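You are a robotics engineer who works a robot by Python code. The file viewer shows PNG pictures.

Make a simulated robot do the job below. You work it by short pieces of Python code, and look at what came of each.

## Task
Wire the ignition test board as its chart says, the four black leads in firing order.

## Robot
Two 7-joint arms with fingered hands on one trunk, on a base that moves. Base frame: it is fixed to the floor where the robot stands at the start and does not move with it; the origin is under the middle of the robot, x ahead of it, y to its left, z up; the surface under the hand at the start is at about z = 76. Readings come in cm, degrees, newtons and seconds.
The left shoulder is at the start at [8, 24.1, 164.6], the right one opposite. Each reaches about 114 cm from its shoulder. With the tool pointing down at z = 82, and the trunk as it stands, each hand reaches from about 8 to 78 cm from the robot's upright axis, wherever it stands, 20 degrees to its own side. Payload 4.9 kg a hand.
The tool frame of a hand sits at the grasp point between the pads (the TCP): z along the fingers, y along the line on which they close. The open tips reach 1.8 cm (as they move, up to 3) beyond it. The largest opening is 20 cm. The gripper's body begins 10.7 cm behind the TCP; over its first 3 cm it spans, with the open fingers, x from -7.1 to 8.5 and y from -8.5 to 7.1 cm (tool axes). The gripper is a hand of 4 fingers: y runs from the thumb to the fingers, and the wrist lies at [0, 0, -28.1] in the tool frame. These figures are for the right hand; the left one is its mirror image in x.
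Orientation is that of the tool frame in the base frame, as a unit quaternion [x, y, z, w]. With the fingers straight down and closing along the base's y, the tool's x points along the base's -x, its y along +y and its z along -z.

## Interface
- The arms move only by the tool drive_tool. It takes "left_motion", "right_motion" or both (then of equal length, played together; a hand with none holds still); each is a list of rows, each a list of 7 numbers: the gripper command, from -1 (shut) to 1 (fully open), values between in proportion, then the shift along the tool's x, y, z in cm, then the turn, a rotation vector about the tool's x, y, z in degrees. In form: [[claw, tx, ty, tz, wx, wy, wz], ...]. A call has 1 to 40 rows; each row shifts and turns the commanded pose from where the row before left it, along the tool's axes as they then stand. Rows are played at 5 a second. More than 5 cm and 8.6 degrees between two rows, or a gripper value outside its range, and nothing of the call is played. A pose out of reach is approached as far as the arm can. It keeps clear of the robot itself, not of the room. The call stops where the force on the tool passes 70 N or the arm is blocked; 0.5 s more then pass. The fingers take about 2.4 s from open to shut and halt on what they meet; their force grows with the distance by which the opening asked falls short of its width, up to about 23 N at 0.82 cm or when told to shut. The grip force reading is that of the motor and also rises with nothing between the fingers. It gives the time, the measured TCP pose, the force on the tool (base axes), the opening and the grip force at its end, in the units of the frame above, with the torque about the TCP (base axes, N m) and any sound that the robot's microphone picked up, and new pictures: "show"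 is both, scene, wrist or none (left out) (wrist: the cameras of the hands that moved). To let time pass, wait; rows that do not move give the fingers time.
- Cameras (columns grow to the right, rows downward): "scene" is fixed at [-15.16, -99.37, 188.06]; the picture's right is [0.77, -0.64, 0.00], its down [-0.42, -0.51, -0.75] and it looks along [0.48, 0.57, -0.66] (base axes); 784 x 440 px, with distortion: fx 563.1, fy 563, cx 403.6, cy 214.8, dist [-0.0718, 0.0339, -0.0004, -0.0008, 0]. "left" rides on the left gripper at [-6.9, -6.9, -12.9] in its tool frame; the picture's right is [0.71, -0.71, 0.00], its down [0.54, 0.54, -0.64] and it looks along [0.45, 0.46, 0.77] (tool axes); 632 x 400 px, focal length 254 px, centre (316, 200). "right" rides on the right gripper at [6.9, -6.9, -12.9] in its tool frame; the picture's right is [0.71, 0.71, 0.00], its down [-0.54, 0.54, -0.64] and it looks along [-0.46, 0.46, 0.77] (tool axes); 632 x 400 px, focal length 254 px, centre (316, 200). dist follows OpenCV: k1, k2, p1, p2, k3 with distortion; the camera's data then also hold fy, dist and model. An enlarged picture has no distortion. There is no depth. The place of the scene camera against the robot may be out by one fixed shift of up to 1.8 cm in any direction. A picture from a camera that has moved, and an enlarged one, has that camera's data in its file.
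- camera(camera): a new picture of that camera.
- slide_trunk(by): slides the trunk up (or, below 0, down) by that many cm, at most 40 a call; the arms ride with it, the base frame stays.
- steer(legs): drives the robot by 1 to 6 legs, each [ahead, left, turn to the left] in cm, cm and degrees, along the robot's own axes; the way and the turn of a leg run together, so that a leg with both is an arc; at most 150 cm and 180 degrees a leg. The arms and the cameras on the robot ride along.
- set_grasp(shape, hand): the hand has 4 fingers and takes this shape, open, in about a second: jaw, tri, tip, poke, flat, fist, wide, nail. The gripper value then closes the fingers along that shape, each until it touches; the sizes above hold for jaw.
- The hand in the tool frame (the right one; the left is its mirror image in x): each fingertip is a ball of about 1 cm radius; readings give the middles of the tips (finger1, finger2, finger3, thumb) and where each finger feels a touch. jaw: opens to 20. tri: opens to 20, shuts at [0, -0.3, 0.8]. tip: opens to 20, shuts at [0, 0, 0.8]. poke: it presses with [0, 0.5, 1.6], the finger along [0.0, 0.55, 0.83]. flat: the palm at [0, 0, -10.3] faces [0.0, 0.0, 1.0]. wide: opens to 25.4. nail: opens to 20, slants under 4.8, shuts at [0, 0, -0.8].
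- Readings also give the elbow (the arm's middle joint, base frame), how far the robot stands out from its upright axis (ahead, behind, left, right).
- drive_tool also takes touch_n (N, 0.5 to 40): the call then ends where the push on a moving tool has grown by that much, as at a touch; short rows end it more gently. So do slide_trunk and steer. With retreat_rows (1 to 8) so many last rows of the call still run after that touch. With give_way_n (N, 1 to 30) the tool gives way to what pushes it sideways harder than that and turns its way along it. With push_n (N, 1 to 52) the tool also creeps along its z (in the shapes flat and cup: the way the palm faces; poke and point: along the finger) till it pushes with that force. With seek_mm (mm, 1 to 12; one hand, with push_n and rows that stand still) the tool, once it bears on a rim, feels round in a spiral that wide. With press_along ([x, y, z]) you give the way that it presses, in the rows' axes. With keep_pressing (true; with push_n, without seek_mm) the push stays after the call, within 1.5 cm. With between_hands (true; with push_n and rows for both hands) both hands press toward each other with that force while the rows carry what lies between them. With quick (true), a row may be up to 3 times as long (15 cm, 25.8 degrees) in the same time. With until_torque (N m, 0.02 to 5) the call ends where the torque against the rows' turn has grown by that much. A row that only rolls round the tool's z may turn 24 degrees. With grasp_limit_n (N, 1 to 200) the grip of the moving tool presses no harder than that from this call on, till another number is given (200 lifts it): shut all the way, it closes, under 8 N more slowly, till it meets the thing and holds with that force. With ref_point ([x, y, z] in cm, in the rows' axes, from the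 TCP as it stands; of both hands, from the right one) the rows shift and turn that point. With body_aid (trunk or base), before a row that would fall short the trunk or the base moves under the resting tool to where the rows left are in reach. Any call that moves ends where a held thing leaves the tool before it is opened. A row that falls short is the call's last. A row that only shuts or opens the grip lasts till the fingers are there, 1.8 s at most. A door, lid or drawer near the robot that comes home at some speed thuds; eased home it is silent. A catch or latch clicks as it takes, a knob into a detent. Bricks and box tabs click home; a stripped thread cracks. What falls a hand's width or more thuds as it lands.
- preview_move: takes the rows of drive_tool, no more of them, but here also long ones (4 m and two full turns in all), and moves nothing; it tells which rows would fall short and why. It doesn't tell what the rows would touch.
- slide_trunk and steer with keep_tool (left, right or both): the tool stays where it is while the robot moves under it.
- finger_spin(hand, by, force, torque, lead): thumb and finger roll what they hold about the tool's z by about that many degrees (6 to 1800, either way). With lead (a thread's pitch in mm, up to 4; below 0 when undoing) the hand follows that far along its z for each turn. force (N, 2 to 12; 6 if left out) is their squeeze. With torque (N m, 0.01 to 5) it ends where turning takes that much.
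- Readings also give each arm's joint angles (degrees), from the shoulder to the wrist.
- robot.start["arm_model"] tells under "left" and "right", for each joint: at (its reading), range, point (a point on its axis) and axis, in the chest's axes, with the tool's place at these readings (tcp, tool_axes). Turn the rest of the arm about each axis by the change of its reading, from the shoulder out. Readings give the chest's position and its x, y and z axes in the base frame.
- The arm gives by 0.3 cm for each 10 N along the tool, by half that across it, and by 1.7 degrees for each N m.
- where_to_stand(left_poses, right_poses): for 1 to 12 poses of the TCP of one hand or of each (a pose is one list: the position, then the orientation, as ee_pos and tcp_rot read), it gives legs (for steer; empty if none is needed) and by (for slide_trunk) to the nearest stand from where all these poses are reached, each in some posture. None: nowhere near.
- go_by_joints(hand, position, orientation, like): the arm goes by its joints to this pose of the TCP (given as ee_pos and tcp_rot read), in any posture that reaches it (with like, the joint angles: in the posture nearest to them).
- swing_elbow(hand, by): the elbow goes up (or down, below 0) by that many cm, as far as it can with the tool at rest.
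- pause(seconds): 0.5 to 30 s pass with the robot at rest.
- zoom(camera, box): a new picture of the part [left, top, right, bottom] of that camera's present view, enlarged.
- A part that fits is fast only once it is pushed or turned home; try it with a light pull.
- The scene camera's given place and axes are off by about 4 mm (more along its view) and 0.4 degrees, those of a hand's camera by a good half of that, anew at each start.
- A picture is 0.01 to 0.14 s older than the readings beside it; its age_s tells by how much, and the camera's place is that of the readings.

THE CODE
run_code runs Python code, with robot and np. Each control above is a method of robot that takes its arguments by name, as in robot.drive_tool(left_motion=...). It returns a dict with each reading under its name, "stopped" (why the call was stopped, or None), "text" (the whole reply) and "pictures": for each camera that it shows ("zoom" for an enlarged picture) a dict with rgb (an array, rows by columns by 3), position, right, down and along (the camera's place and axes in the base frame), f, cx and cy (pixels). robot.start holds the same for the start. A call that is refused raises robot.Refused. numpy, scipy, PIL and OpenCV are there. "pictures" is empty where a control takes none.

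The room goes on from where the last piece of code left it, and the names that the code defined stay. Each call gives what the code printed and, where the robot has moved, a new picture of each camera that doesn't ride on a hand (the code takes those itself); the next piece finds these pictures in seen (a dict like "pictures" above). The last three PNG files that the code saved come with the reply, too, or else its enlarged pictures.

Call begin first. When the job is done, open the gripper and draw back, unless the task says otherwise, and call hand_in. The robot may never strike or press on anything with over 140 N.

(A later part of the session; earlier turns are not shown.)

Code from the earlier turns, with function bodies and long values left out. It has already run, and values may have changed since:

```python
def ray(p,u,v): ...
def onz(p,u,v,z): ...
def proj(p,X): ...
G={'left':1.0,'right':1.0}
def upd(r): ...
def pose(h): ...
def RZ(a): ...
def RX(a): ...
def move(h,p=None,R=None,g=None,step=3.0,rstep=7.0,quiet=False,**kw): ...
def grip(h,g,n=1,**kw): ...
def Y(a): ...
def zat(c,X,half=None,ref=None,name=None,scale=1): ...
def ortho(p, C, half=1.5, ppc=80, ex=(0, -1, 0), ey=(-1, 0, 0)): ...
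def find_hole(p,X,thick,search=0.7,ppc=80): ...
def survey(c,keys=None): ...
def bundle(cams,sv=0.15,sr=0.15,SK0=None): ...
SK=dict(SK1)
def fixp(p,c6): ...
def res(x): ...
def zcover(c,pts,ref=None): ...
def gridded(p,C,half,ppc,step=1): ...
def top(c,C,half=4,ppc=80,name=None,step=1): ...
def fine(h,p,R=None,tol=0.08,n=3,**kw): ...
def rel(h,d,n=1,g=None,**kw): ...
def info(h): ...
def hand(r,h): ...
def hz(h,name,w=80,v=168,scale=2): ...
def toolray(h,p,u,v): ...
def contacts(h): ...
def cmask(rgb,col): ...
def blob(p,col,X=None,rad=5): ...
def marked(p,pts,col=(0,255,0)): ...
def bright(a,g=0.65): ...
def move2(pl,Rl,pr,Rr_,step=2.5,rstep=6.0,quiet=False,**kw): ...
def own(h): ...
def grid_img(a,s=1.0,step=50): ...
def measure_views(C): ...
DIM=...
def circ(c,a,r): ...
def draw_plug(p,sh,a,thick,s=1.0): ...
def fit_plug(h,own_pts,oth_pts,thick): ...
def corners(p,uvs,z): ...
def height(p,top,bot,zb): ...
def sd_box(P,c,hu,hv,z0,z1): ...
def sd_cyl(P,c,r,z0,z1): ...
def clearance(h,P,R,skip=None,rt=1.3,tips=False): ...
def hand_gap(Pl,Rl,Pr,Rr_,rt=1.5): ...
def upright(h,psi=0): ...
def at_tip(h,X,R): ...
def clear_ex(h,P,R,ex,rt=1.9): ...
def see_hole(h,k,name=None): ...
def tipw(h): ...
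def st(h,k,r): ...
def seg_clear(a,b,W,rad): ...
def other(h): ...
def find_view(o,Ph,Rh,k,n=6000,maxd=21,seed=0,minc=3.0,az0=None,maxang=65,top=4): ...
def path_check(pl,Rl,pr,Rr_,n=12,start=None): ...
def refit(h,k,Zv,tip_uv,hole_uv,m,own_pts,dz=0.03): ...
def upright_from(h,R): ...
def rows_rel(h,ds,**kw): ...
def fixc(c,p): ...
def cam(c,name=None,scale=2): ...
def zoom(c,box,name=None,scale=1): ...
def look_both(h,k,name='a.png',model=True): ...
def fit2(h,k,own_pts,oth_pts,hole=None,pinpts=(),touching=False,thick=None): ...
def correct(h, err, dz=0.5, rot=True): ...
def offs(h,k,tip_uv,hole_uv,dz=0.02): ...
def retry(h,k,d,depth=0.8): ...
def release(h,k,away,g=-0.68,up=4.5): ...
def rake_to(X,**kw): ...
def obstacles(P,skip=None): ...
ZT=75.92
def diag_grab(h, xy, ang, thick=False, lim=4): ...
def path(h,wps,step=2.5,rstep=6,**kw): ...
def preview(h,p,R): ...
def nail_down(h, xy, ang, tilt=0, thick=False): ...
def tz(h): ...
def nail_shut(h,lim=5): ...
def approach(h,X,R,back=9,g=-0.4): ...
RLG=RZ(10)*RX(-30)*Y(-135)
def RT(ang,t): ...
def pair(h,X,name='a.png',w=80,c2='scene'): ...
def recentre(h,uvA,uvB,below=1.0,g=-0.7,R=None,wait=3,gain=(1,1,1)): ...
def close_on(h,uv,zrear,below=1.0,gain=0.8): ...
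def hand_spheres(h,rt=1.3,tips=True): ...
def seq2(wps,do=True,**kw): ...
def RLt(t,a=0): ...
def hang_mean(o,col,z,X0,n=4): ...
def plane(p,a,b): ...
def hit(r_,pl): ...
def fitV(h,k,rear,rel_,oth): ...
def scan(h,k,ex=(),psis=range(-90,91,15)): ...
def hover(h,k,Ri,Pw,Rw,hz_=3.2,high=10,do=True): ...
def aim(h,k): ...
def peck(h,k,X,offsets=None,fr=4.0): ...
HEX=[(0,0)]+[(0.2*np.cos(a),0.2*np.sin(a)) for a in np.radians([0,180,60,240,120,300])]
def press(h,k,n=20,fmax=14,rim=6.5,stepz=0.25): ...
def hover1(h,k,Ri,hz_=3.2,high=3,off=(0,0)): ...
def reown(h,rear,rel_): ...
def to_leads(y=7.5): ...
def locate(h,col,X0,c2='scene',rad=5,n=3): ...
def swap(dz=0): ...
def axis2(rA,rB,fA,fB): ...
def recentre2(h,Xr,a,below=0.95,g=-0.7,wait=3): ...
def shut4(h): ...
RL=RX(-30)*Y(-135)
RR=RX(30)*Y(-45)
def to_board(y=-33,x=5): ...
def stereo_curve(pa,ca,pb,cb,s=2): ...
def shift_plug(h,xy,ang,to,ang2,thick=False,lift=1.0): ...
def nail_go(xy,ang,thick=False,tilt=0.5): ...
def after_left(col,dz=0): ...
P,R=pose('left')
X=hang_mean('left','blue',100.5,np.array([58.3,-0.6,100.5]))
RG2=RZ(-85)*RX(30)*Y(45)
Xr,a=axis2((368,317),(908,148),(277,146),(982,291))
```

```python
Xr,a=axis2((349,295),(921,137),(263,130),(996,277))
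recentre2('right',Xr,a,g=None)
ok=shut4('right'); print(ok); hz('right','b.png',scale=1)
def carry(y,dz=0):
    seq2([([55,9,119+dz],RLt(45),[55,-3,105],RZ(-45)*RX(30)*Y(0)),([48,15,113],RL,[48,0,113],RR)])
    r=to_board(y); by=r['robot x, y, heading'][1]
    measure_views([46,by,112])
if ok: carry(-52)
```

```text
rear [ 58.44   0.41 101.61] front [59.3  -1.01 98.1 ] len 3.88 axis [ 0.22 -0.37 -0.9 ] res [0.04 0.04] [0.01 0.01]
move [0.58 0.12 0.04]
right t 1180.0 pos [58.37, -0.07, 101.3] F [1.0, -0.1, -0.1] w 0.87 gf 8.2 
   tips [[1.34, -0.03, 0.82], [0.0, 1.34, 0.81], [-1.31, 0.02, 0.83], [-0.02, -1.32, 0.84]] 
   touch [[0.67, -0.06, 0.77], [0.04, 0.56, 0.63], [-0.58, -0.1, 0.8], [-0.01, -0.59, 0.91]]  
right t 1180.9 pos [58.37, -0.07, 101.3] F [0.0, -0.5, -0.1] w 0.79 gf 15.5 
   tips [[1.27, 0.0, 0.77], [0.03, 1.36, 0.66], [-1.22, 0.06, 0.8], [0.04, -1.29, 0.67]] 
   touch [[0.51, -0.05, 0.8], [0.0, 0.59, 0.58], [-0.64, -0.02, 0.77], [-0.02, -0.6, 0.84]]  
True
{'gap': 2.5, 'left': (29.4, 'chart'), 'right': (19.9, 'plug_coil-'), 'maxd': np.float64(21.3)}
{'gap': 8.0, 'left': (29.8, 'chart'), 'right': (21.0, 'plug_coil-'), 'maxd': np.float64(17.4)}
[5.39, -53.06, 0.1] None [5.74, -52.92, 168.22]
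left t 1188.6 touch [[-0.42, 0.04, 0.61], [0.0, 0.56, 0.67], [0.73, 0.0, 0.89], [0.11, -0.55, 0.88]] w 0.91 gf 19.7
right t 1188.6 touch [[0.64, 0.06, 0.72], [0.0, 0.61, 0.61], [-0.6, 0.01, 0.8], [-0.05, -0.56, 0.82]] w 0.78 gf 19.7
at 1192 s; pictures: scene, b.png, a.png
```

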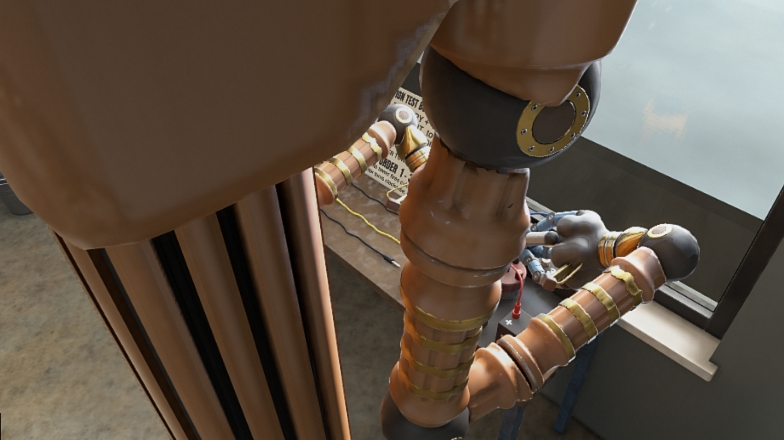

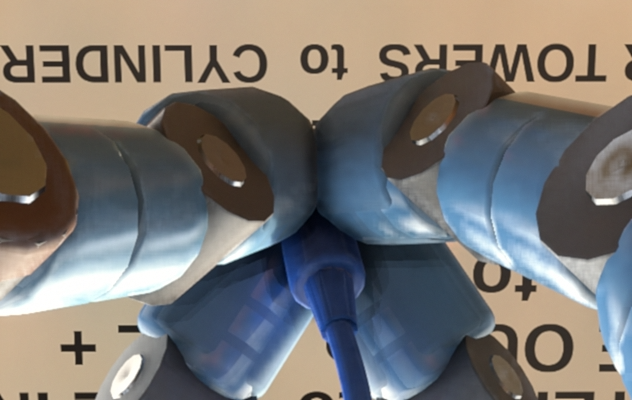

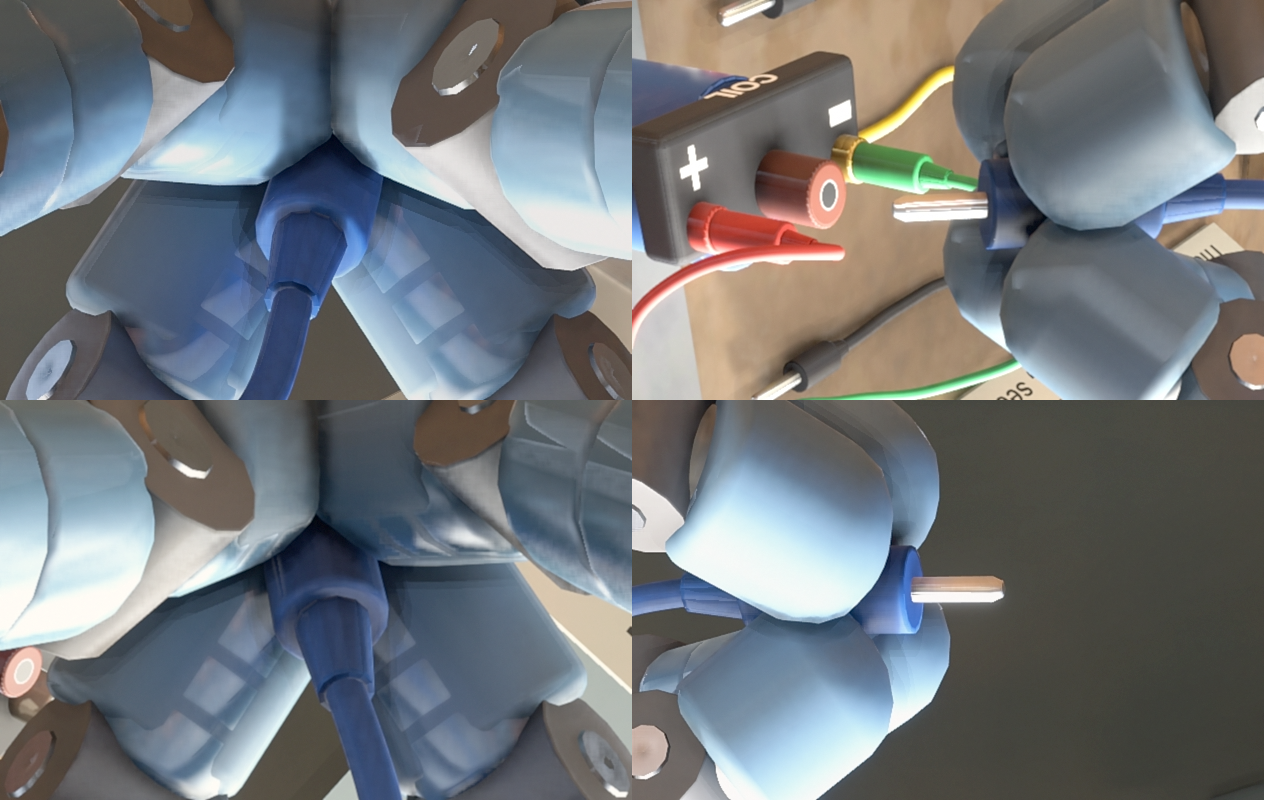

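```python
fitV('left','earth',(311,235),(292,303),dict(tip=(893,208),sh=(986,205),rel=(1225,194)))
fitV('right','bat-',(330,614),(346,692),dict(tip=(1004,589),sh=(912,589),rel=(683,593)))
scan('left','earth'); scan('right','earth'); scan('right','bat-'); scan('left','bat-')
```

```text
left sh [ 0.25 -0.18  1.88] tilt in hand 10.5 world axis [0.01 0.7  0.71] tip-hole [-25.7    7.86  26.86] dq [ 0.05 -0.14  0.08] dh [ 0.02 -0.06  0.03] maxres 1.0 finger clr [ 0.19  0.22 -0.02 -0.16]
right sh [-0.11 -0.25  2.08] tilt in hand 8.4 world axis [ 0.07 -0.74  0.67] tip-hole [-10.05   6.2   20.8 ] dq [-0.03  0.1   0.2 ] dh [-0.01  0.05  0.09] maxres 1.7 finger clr [0.24 0.49 0.12 0.15]
-90 c4 -0.6 bar -0.4 | -75 bar -0.5 c4 0.6 | -60 bar -0.7 c4 1.0 | -45 bar -0.9 c4 -0.2 | -30 bar -0.8 c4 -0.8 | -15 c4 -0.8 bar -0.6 | 0 bar -0.3 c4 0.0 | 15 bar -0.1 c4 1.1 | 30 bar -0.3 c4 1.2 | 45 bar -0.4 c4 0.4 | 60 bar -0.4 c4 -0.0 | 75 bar -0.3 c4 -0.0 | 90 bar 0.0 c4 0.5 | 
-90 bar -0.1 c4 0.3 | -75 bar 0.0 c4 1.2 | -60 bar -0.2 c4 1.5 | -45 bar -0.2 c4 0.7 | -30 bar -0.2 c4 0.2 | -15 bar -0.1 c4 0.0 | 0 bar 0.1 c4 0.4 | 15 bar -0.3 c4 1.1 | 30 bar -0.5 c4 1.6 | 45 bar -0.6 c4 0.6 | 60 bar -0.6 c4 -0.2 | 75 c4 -0.6 bar -0.5 | 90 c4 -0.3 bar -0.2 | 
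-90 bat 2.2 plug_bat+ 3.2 | -75 plug_bat+ 2.1 bat 2.2 | -60 plug_bat+ 0.9 bat 2.2 | -45 plug_bat+ 0.5 bat 2.2 | -30 plug_bat+ 1.2 bat 2.2 | -15 bat 2.2 plug_bat+ 2.4 | 0 bat 2.2 plug_bat+ 3.7 | 15 bat 2.2 plug_bat+ 3.0 | 30 plug_bat+ 2.0 bat 2.3 | 45 plug_bat+ 1.3 bat 2.3 | 60 plug_bat+ 1.4 bat 2.3 | 75 plug_bat+ 2.2 bat 2.2 | 90 bat 2.2 plug_bat+ 3.3 | 
-90 bat 2.0 plug_bat+ 2.7 | -75 bat 2.0 plug_bat+ 2.9 | -60 plug_bat+ 1.3 bat 2.0 | -45 plug_bat+ -0.4 bat 2.0 | -30 plug_bat+ -0.6 bat 2.0 | -15 plug_bat+ 1.1 bat 2.0 | 0 bat 2.0 plug_bat+ 2.7 | 15 plug_bat+ 2.0 bat 2.0 | 30 plug_bat+ 0.3 bat 2.0 | 45 plug_bat+ -0.6 bat 2.0 | 60 plug_bat+ 0.5 bat 2.0 | 75 bat 2.0 plug_bat+ 2.1 | 90 bat 2.0 plug_bat+ 3.5 |
at 1192 s; pictures: none, as the robot has not moved
```

```python
Ri=upright('left',15); Rw=RX(35)*Y(-45)
move2([52,-47,110],RX(-20)*Y(-135),[50,-64,110],Rw,quiet=True)
hover('left','earth',Ri,[62,-70,95],Rw,high=12,do=False)
```

```text
{'gap': 4.9, 'left': (11.4, 'plug_bat+'), 'right': (14.9, 'bat-'), 'maxd': np.float64(16.5)}
{'gap': 5.1, 'left': (2.9, 'c4'), 'right': (9.3, 'bat-'), 'maxd': np.float64(16.9)}
at 1194 s; pictures: scene
```

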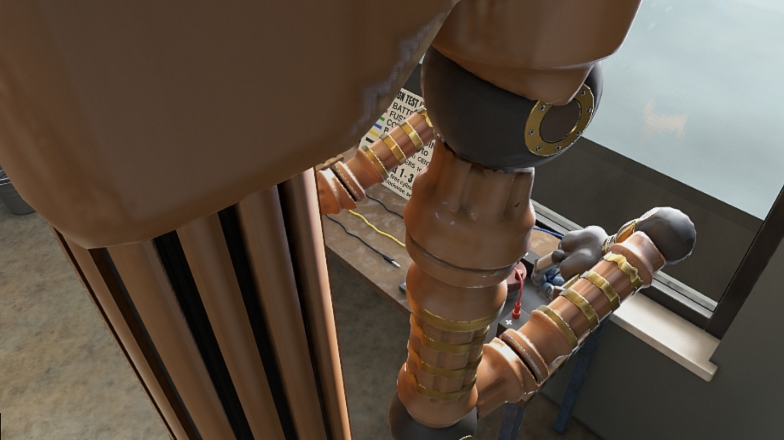

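```python
hover('left','earth',Ri,[62,-70,95],Rw,high=12)
X,s=aim('left','earth'); tz('left'); tz('right'); info('left'); info('right')
zat('right',SK['earth']+[0,0,2],half=70,name='b.png')
```

```text
{'gap': 4.9, 'left': (11.4, 'plug_bat+'), 'right': (14.9, 'bat-'), 'maxd': np.float64(16.5)}
{'gap': 5.1, 'left': (2.9, 'c4'), 'right': (9.3, 'bat-'), 'maxd': np.float64(16.9)}
hole earth [ 72.54 -58.74  81.32] off [ 0.85 -0.62  0.  ] score 36 tip [ 71.41 -58.12  84.58]
left t 1201.3 touch [[-0.52, 0.03, 0.6], [-0.07, 0.61, 0.7], [0.72, -0.04, 0.82], [0.03, -0.6, 0.82]] w 0.93 gf 20.4
right t 1201.3 touch [[0.49, -0.01, 0.82], [0.03, 0.6, 0.7], [-0.64, 0.01, 0.83], [0.03, -0.57, 0.89]] w 0.78 gf 20.4
left [71.35, -58.11, 87.84] [-13.9, 24.2, -16.8, 53.5, 14.6, -69.5, -4.2] elbow [34.38, -35.4, 129.33]
right [61.98, -70.09, 95.08] [16.3, 4.8, -6.6, 83.3, 34.5, -93.8, -54.3] elbow [21.1, -78.95, 124.0]
at 1201 s; pictures: scene, a.png, b.png
```

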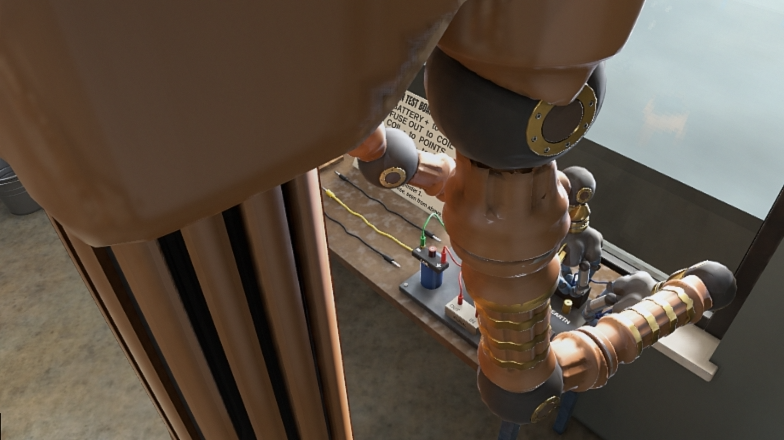

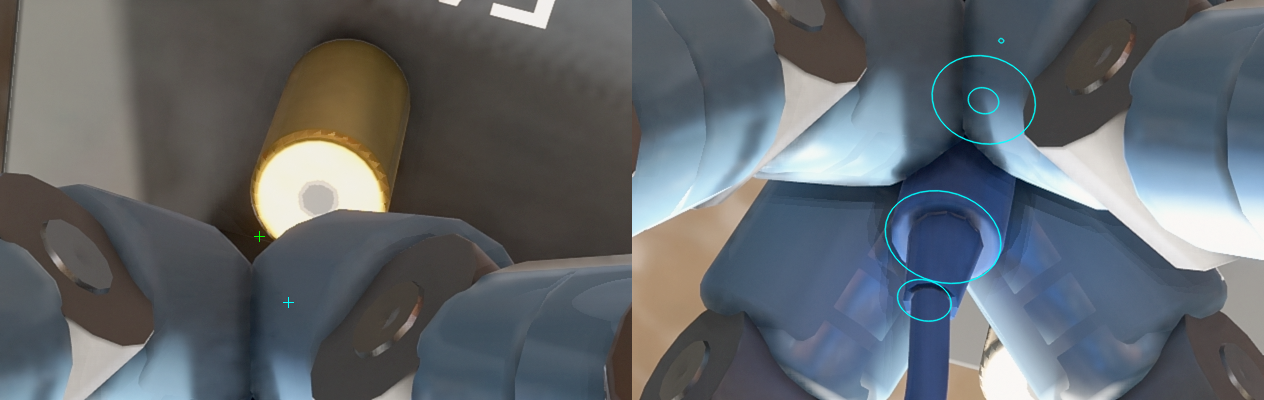

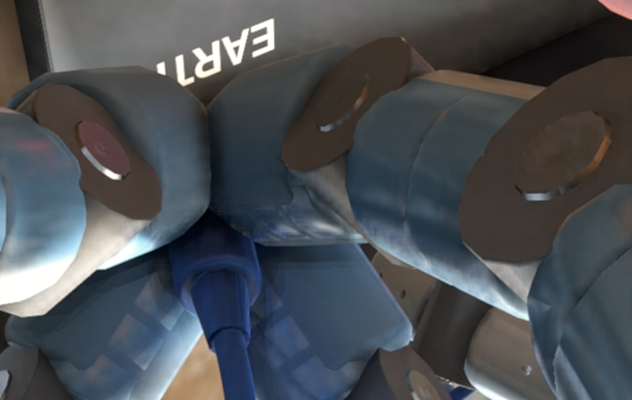

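```python
z=zat('left',SK['earth']); X=onz(z,319,199,SK['earth'][2]); print(X,X-SK['earth'])
reown('left',(946,235),(930,303))
ok=peck('left','earth',X,HEX) and press('left','earth'); print(ok)
tz('left')
```

```text
[ 71.68 -58.1   81.32] [-0.01  0.02  0.  ]
tip change [-0.12 -0.03  0.05] world axis [0.03 0.03 1.  ]
try [0. 0.] tip-socket [ 0.1  -0.04 -0.34] F [-1.9, 0.8, 5.9]
try [0.2 0. ] tip-socket [ 0.23 -0.01 -0.28] F [-0.8, 0.4, 8.9]
try [-0.2  0. ] tip-socket [-0.16  0.05 -0.54] F [2.8, 1.3, 0.9]
-0.54:3 | -0.72:3 | -0.93:7 | -1.14:8 | -1.27:8 | -1.46:12 heard: snap | -1.50:18 F [-0.9, 4.6, 18.0] 
True
left t 1225.9 touch [[-0.54, -0.17, 0.63], [-0.06, 0.58, 0.7], [0.88, -0.09, 1.14], [0.01, -0.61, 0.85]] w 0.99 gf 19.9
at 1226 s; pictures: scene, 1308_zoom.png, 1309_zoom.png
```

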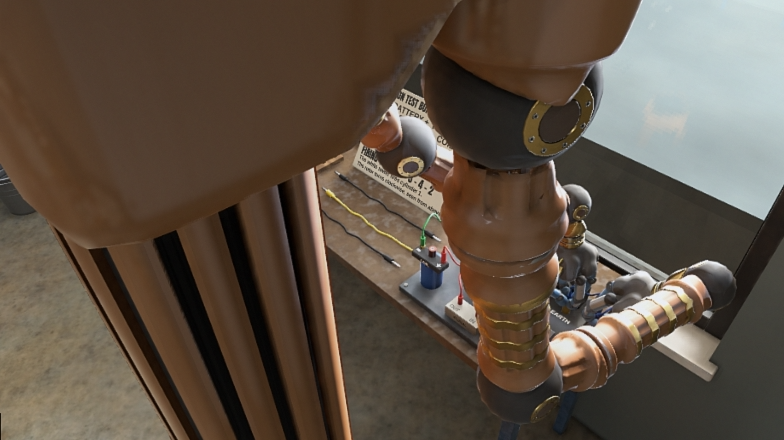

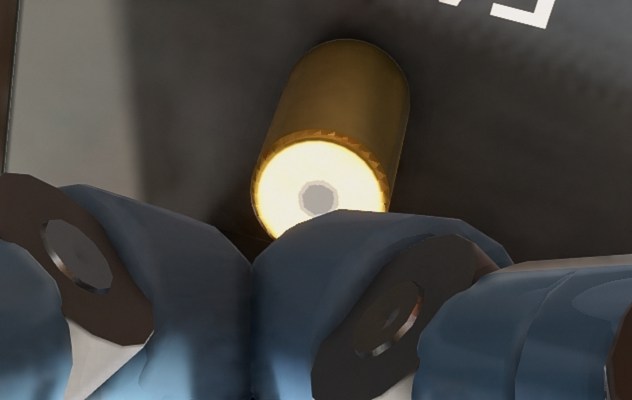

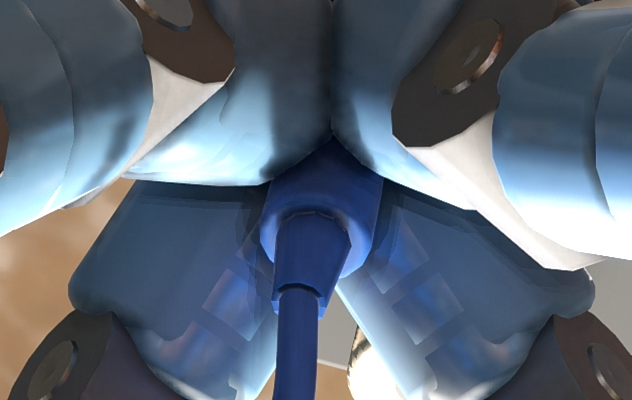

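```python
r=release('left','earth',[-2,3,16],g=-0.77,up=5)
if not r['stopped']:
    G['left']=-0.6
    move('left',[62,-40,106],RX(-30)*Y(-135),quiet=True)
    zat('left',SK['earth']+[0,0,1.5],half=50,name='b.png')
    Ri=upright('right',0)
    hover1('right','bat-',Ri,high=2,off=(1,-1.5))
    X,s=aim('right','bat-'); tz('right')
```

```text
left t 1233.4 pos [71.43, -58.05, 83.3] F [-8.6, 0.0, 8.0] w 2.32 gf 0.0 
   tips [[-2.12, -0.02, 0.76], [0.11, 2.0, 0.82], [2.04, -0.02, 0.78], [-0.07, -2.14, 0.84]] 
   touch [None, [0.48, 3.34, 0.74], None, None]  
left t=1241.0 pos [69.52, -55.1, 99.45] F [0.3, 0.1, -0.5] w 2.32 gf 0.2 stop: None
   err [ 0.09 -0.05  0.15] 0.2 deg
{'gap': 16.6, 'left': (13.4, 'plug_coil+'), 'right': (6.7, 'bat-'), 'maxd': np.float64(31.6)}
hole bat- [ 55.97 -62.13  87.7 ] off [-0.04 -0.05  0.  ] score 57 tip [ 55.94 -62.29  90.94]
right t 1246.1 touch [[0.49, -0.01, 0.77], [-0.03, 0.54, 0.79], [-0.62, 0.01, 0.87], [0.01, -0.57, 0.81]] w 0.78 gf 20.0
at 1246 s; pictures: scene, b.png, a.png
```

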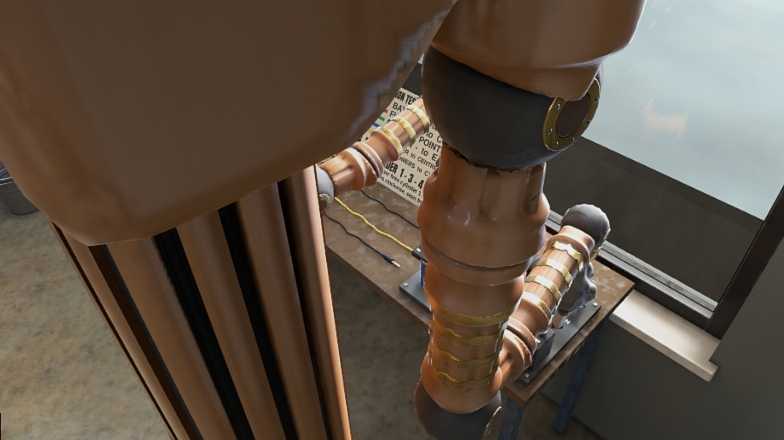

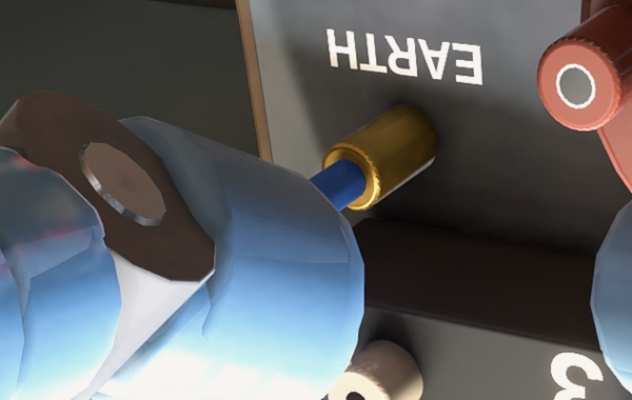

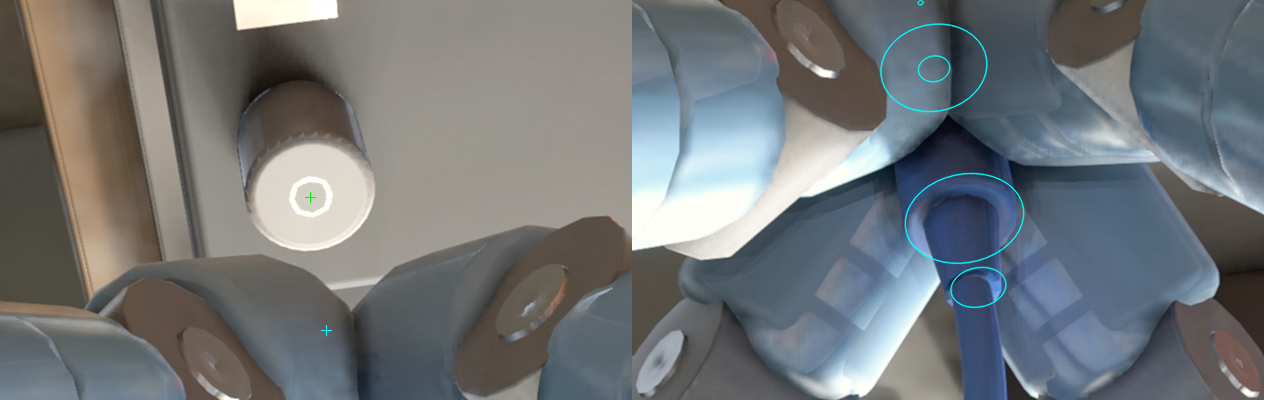

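```python
reown('right',(962,217),(974,290))
ok=peck('right','bat-',X,HEX) and press('right','bat-'); print(ok)
if ok:
    r=release('right','bat-',[-6,-3,14],g=-0.72,up=5)
    grip('right',0.3,2)
    move('right',[52,-66,104],RX(15)*Y(-45),quiet=True)
    cam('right','b.png',2)
```

```text
tip change [ 0.12 -0.05  0.03] world axis [ 0.03 -0.02  1.  ]
try [0. 0.] tip-socket [-0.02  0.18 -0.23] F [-0.9, 0.7, 6.7]
try [0.2 0. ] tip-socket [ 0.15  0.18 -0.22] F [-0.9, 0.8, 4.9]
try [-0.2  0. ] tip-socket [-0.12  0.08 -0.33] F [-0.6, -3.2, 6.8]
try [0.1  0.17] tip-socket [ 0.04  0.38 -0.17] F [-0.1, -1.7, 4.8]
try [-0.1  -0.17] tip-socket [-0.12 -0.05 -0.61] F [-2.4, -2.0, 2.4]
-0.81:2 | -1.05:5 | -1.06:8 | -1.15:10 | -1.58:8 heard: snap | -1.62:14 | -1.59:16 F [-1.6, -1.0, 16.2] 
True
right t 1283.2 pos [55.82, -62.02, 89.62] F [-0.6, -0.3, -0.1] w 2.74 gf 0.1 
   tips [[2.21, 0.04, 0.8], [0.07, 2.3, 0.76], [-2.45, -0.02, 0.84], [-0.04, -2.31, 0.75]] 
   touch None  
right t=1290.7 pos [49.94, -64.82, 103.59] F [1.2, -0.4, -0.2] w 2.74 gf 0.0 stop: None
   err [ 0.12  0.2  -0.03] 0.1 deg
at 1294 s; pictures: scene, b.png
```

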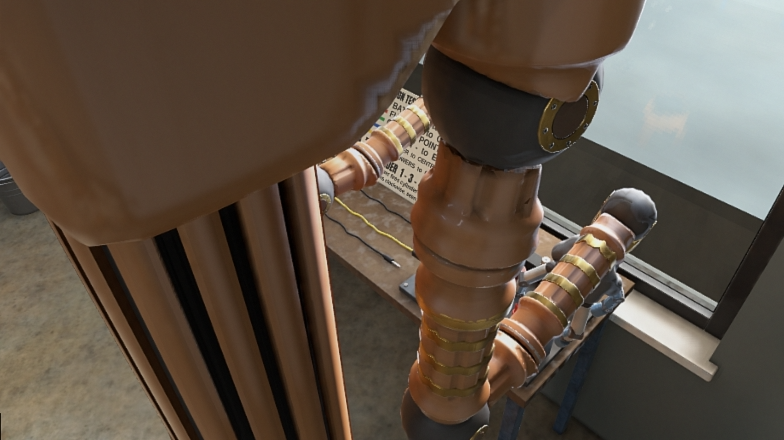

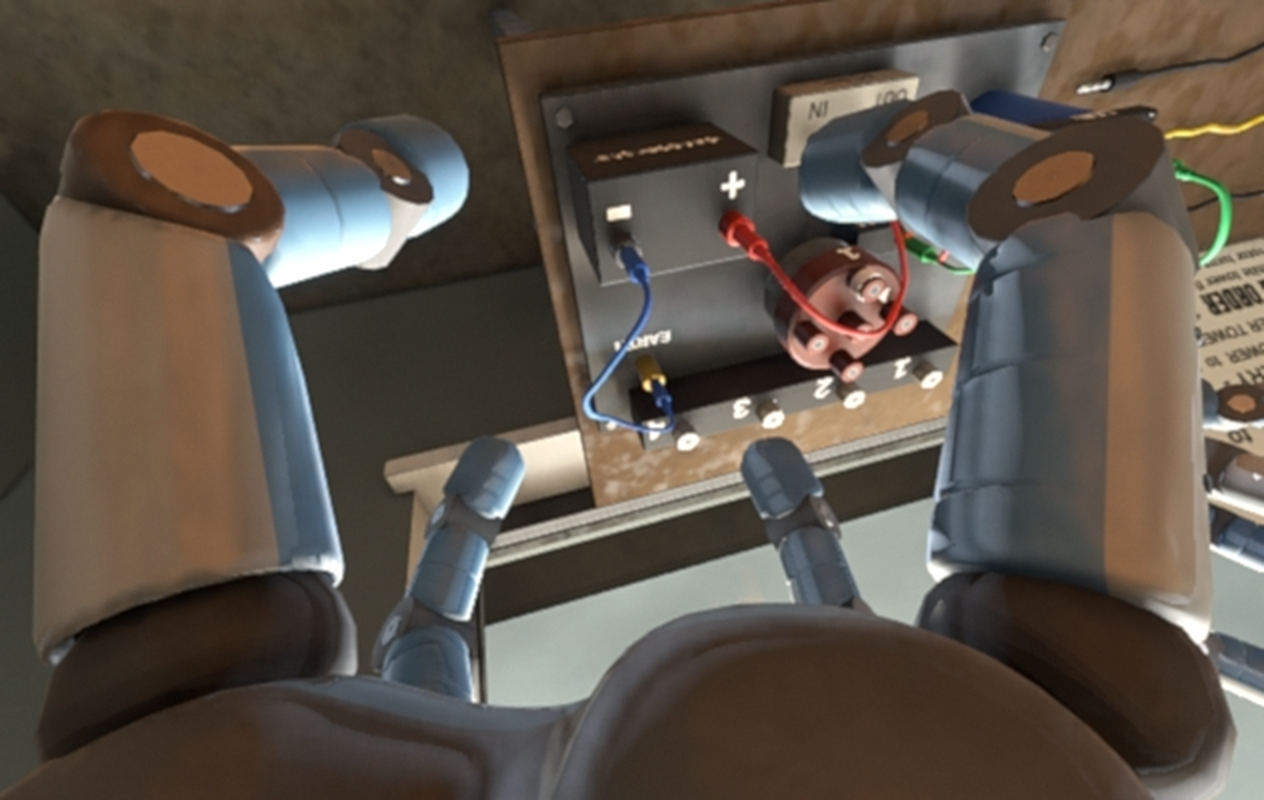

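```python
DIM[True].update(tip=-2.85,rear=2.75,rel=3.8)
move2([48,-35,112],RLt(20),[44,-70,112],RX(20)*Y(-45),quiet=True)
to_leads()
G['left']=0.6; move('left',[51,13,96],Y(-135),quiet=True,grasp_limit_n=200)
im,z=top('left',[55,15,ZT+0.8],half=(11,14),ppc=40,name='a.png',step=2)
```

```text
[6.36, 8.61, 0.5] None
at 1304 s; pictures: scene, a.png
```

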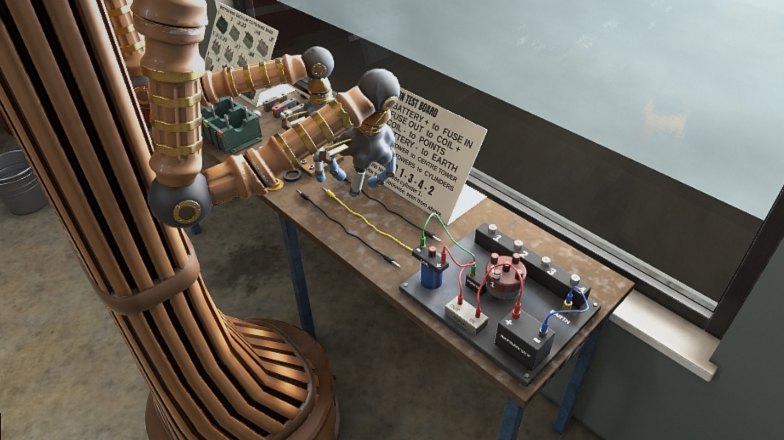

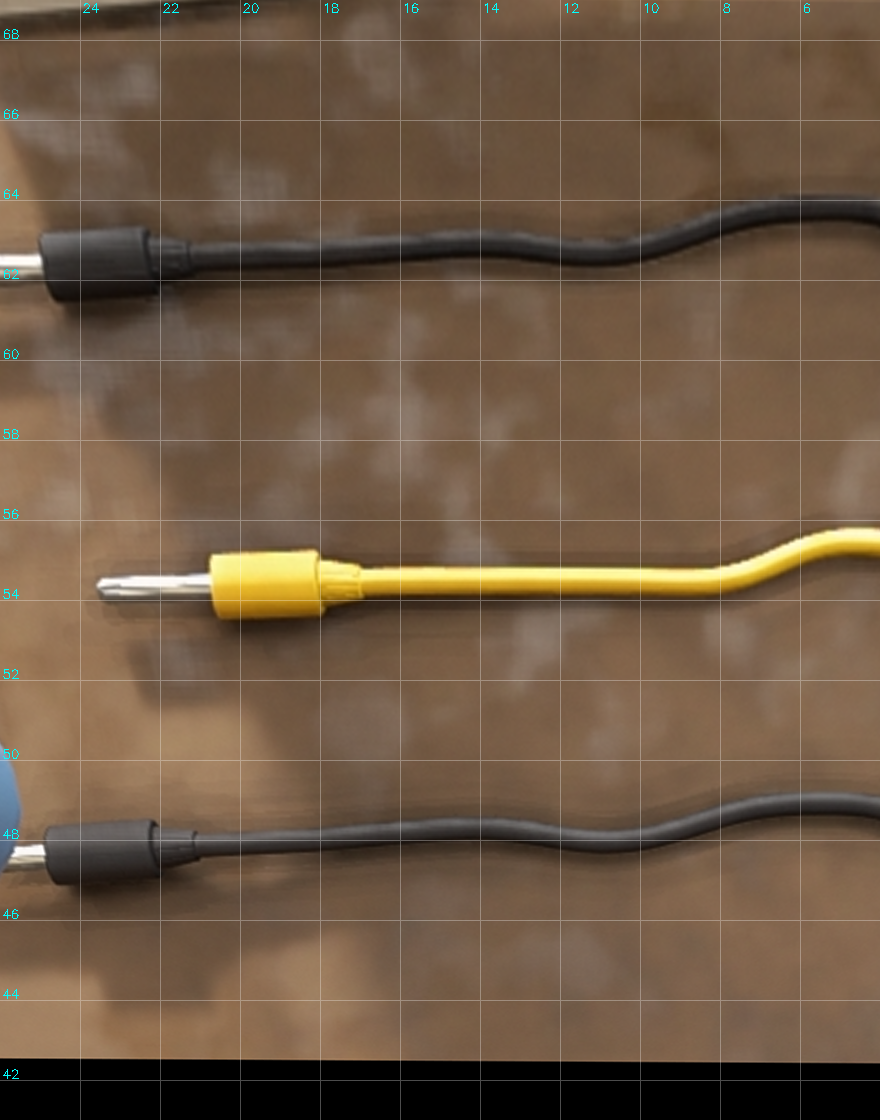

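```python
shift_plug('left',(54.4,19.3),2,(53.0,14.5),8,thick=True,lift=0.5)
grip('left',0.6,1); move('left',[51,13,96],Y(-135),quiet=True)
im,z=top('left',[54,14,ZT+0.8],half=(10,20),ppc=30,name='a.png',step=2)
```

```text
left t=1309.6 pos [54.47, 19.39, 78.58] F [0.3, 1.9, -0.6] w 2.85 gf 0.1 stop: None
left t 1313.6 pos [54.57, 19.37, 77.9] F [0.5, -0.2, 1.9] w 2.19 gf 3.3 
   tips [[-2.01, 0.02, 0.78], [0.0, 2.07, 0.8], [2.03, 0.03, 0.76], [-0.08, -2.02, 0.87]] 
   touch [[-1.39, 0.34, 1.03], [-0.44, 1.49, 0.99], [1.42, -0.29, 1.1], [0.44, -1.3, 0.97]]  
left t 1315.1 pos [52.93, 14.32, 78.26] F [-0.1, 0.3, -0.5] w 2.19 gf 3.4 
   tips [[-2.19, 0.01, 0.78], [0.0, 2.07, 0.8], [2.03, 0.03, 0.76], [-0.08, -2.02, 0.87]] 
   touch [[-1.33, 0.4, 0.98], [-0.39, 1.37, 1.11], [1.37, -0.31, 0.99], [0.43, -1.24, 1.0]]
at 1321 s; pictures: scene, a.png
```

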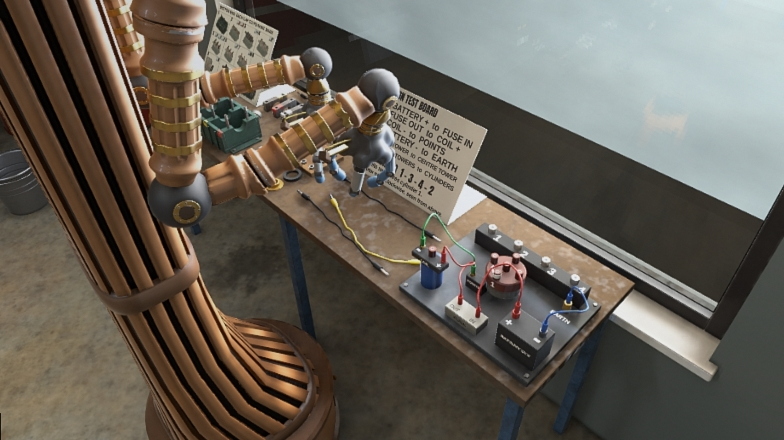

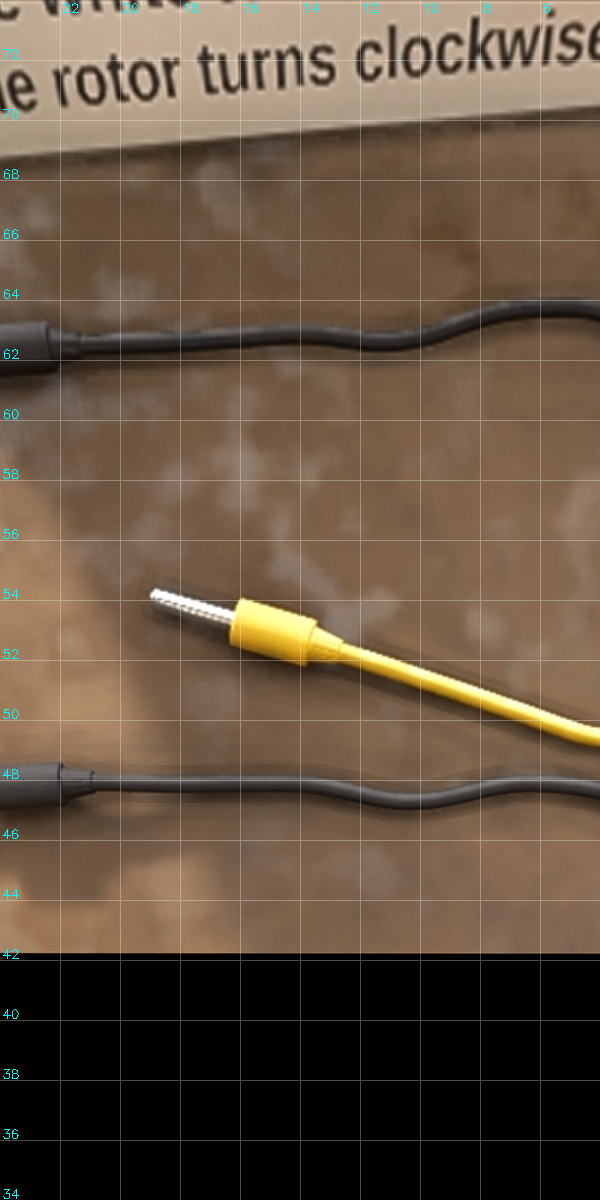

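```python
move('left',[51,22,98],Y(-135),quiet=True)
im,z=top('left',[54,27,ZT+0.5],half=(12,10),ppc=30,name='a.png',step=2)
G['right']=0.6; move('right',[46,-8,100],Y(-45),quiet=True)
im,z=top('right',[52,-8,ZT+0.5],half=(16,14),ppc=24,name='b.png',step=2)
```

```text
at 1324 s; pictures: scene, a.png, b.png
```

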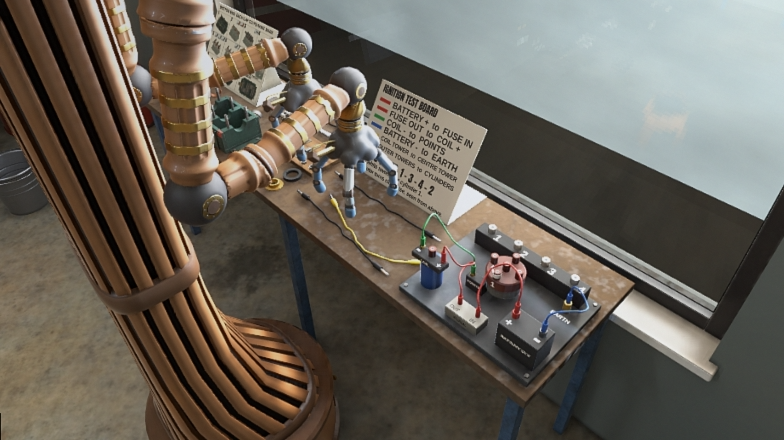

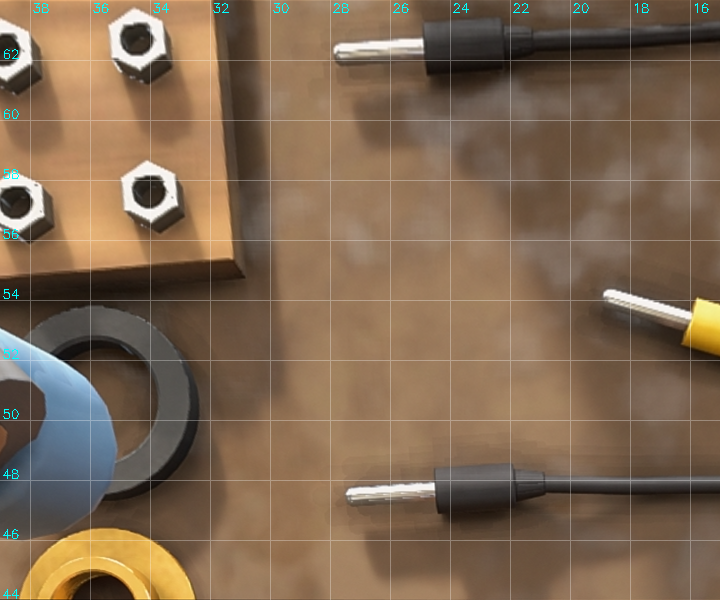

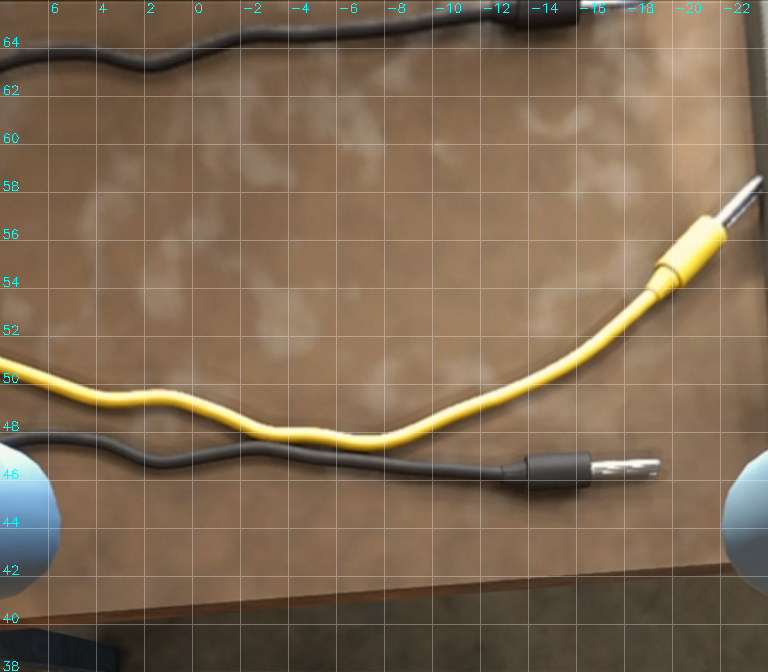

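```python
G['right']=-0.5; move('right',[46,-8,102],Y(-60),quiet=True)
r=nail_go((52.9,14.8),-11,thick=True,tilt=1.2)
```

```text
right t=1336.8 pos [52.9, 14.75, 77.54] F [-1.1, 1.2, -0.4] w 2.76 gf 0.0 stop: None
right t 1339.5 pos [52.79, 14.89, 76.22] F [-0.9, 0.3, 1.1] w 2.7 gf 0.0 
   tips [[14.59, -0.05, -1.31], [-0.02, 2.31, -0.77], [-14.11, 0.0, -0.93], [0.03, -2.35, -0.76]] 
   touch [None, None, None, [0.25, -2.11, 0.21]] stopped in row 11 (right hand): the force on the tool changed by as much as was asked; the commanded pose now lies on the row's line, as far along as the tool got
at 1339 s; pictures: scene, a.png
```

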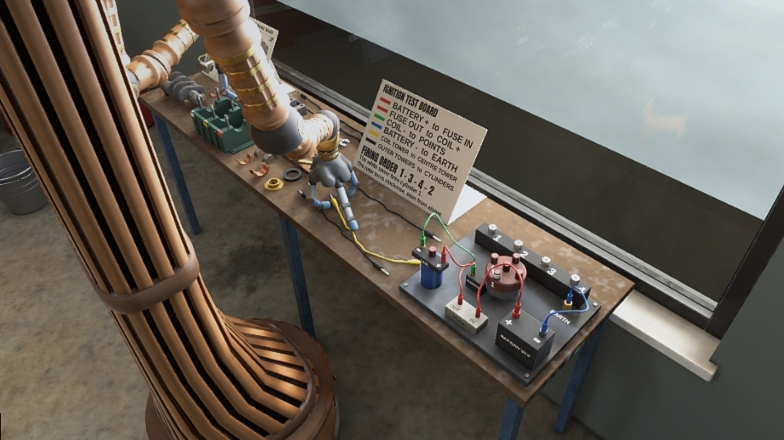

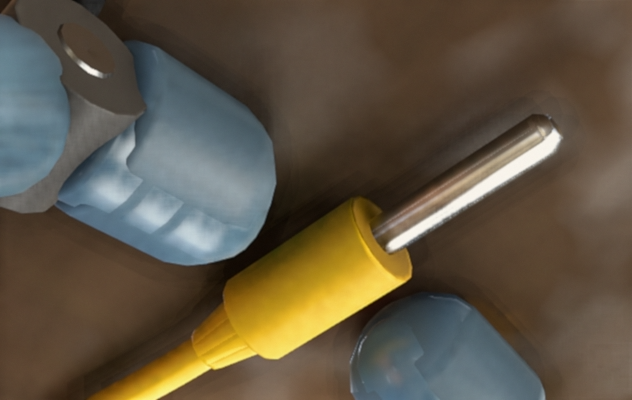

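```python
nail_shut('right')
r=path('right',[([55,6,86],RT(-12,20))],step=1.5,rstep=5); tz('right')
upd(robot.pause(seconds=2)); tz('right'); hz('right','a.png',scale=1)
```

```text
right t 1342.2 touch [[13.72, 0.01, 0.21], [-0.07, 0.8, -0.65], None, [-0.07, -0.77, -0.68]] w 1.06 gf 5.3
right t 1343.5 touch [None, [-0.07, 0.82, -0.62], None, [0.04, -0.68, -0.66]] w 1.06 gf 4.9
right t 1345.6 touch [None, [-0.1, 0.69, -0.75], None, [-0.16, -0.68, -0.7]] w 1.06 gf 4.6
right t 1347.6 touch [None, [-0.04, 0.78, -0.68], None, [-0.07, -0.64, -0.63]] w 1.06 gf 5.1
at 1348 s; pictures: scene, a.png
```

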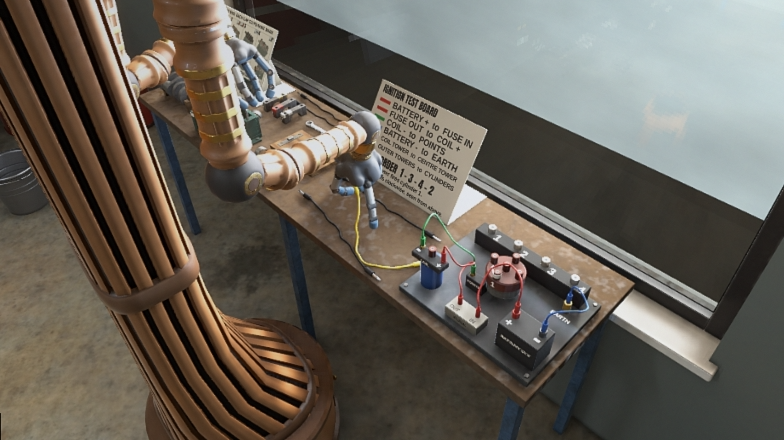

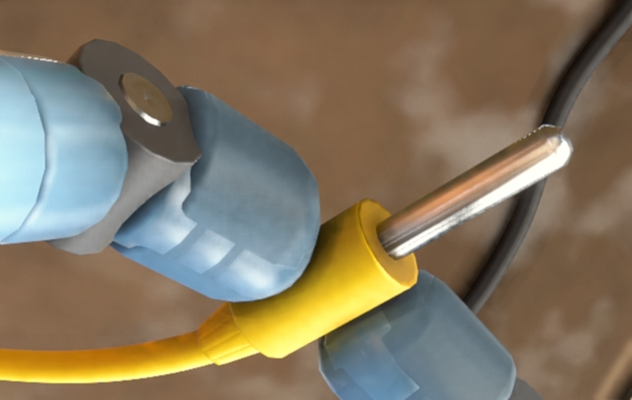

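```python
r=path('right',[([57,7,96],RT(-14,40)),([60,2,106],RT(-14,62))],step=1.6,rstep=5); tz('right')
seenS=cam('scene'); zat('scene',[50,-12,78],half=70,ref=seenS,name='a.png')
r=path('right',[([61,-4,115],RT(-12,70)),([61,-7,123],RT(-12,72))],step=1.2); tz('right')
upd(robot.pause(seconds=6)); tz('right')
seenS=cam('scene'); X0=np.array([61.1,-8.5,84.5])
B=zat('scene',X0,half=90,ref=seenS,name='b.png'); print(blob(B,'yellow',X0,4), proj(B,X0))
```

```text
right t 1351.5 touch [None, [0.11, 0.76, -0.66], None, [0.01, -0.61, -0.59]] w 0.99 gf 5.1
right t 1355.6 touch [None, [0.07, 0.87, -0.75], None, [-0.01, -0.7, -0.58]] w 0.99 gf 5.2
right t 1361.6 touch [None, [0.09, 0.87, -0.68], None, [-0.02, -0.66, -0.59]] w 0.99 gf 4.8
(np.float64(400.5238095238095), np.float64(246.88095238095238), np.float32(6.3968997)) [389.78 221.39]
at 1362 s; pictures: scene, a.png, b.png
```

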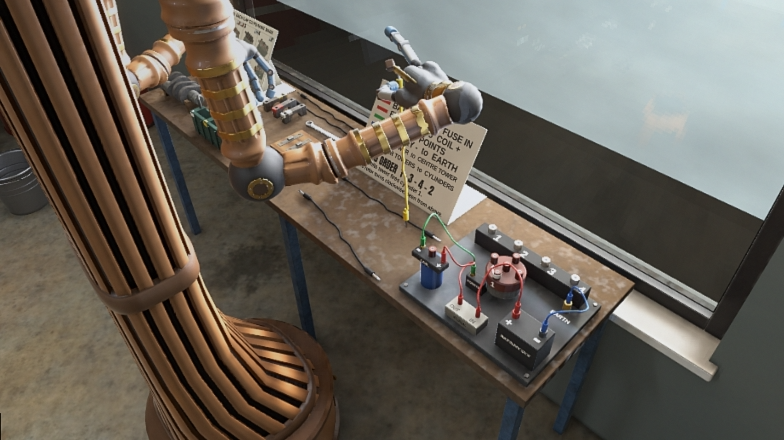

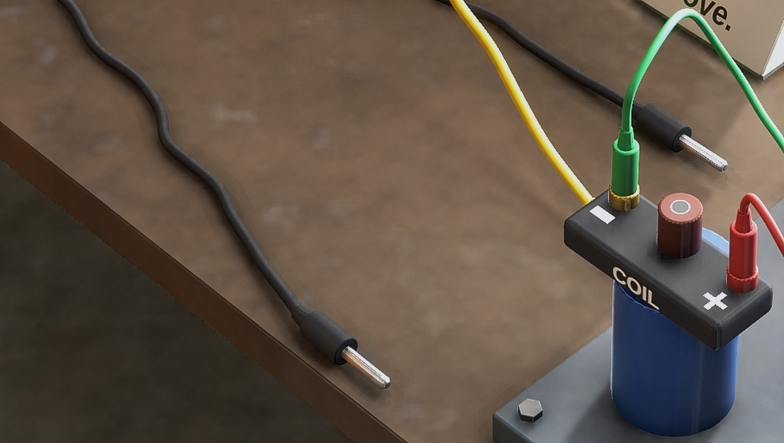

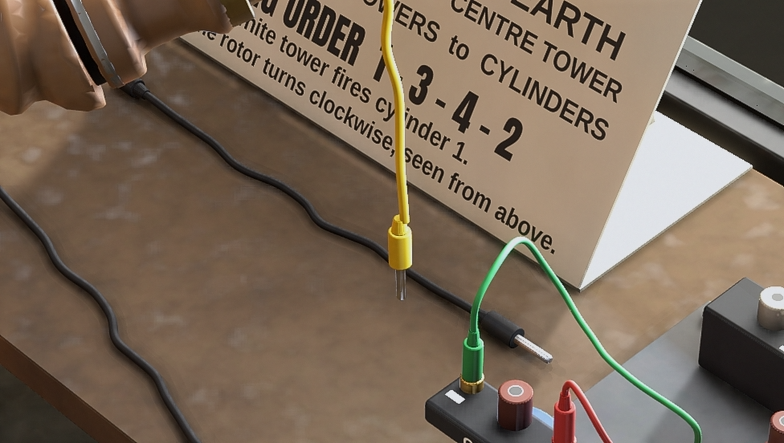

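```python
B=zat('scene',X0,half=90,ref=seenS); b=blob(B,'yellow',X0,4); o,d=ray(B,400,246)
X=o+d*(61.2-o[0])/d[0]; print(X)
G['left']=-0.35
move('left',[52,18,94],RLG,quiet=True,grasp_limit_n=200)
approach('left',X,RLG,g=-0.35); upd(robot.pause(seconds=1)); pair('left',X)
```

```text
[61.2  -9.39 82.94]
right t 1371.3 touch [None, [0.11, 0.8, -0.64], None, [0.05, -0.73, -0.64]] w 0.99 gf 5.2
at 1371 s; pictures: scene, a.png
```

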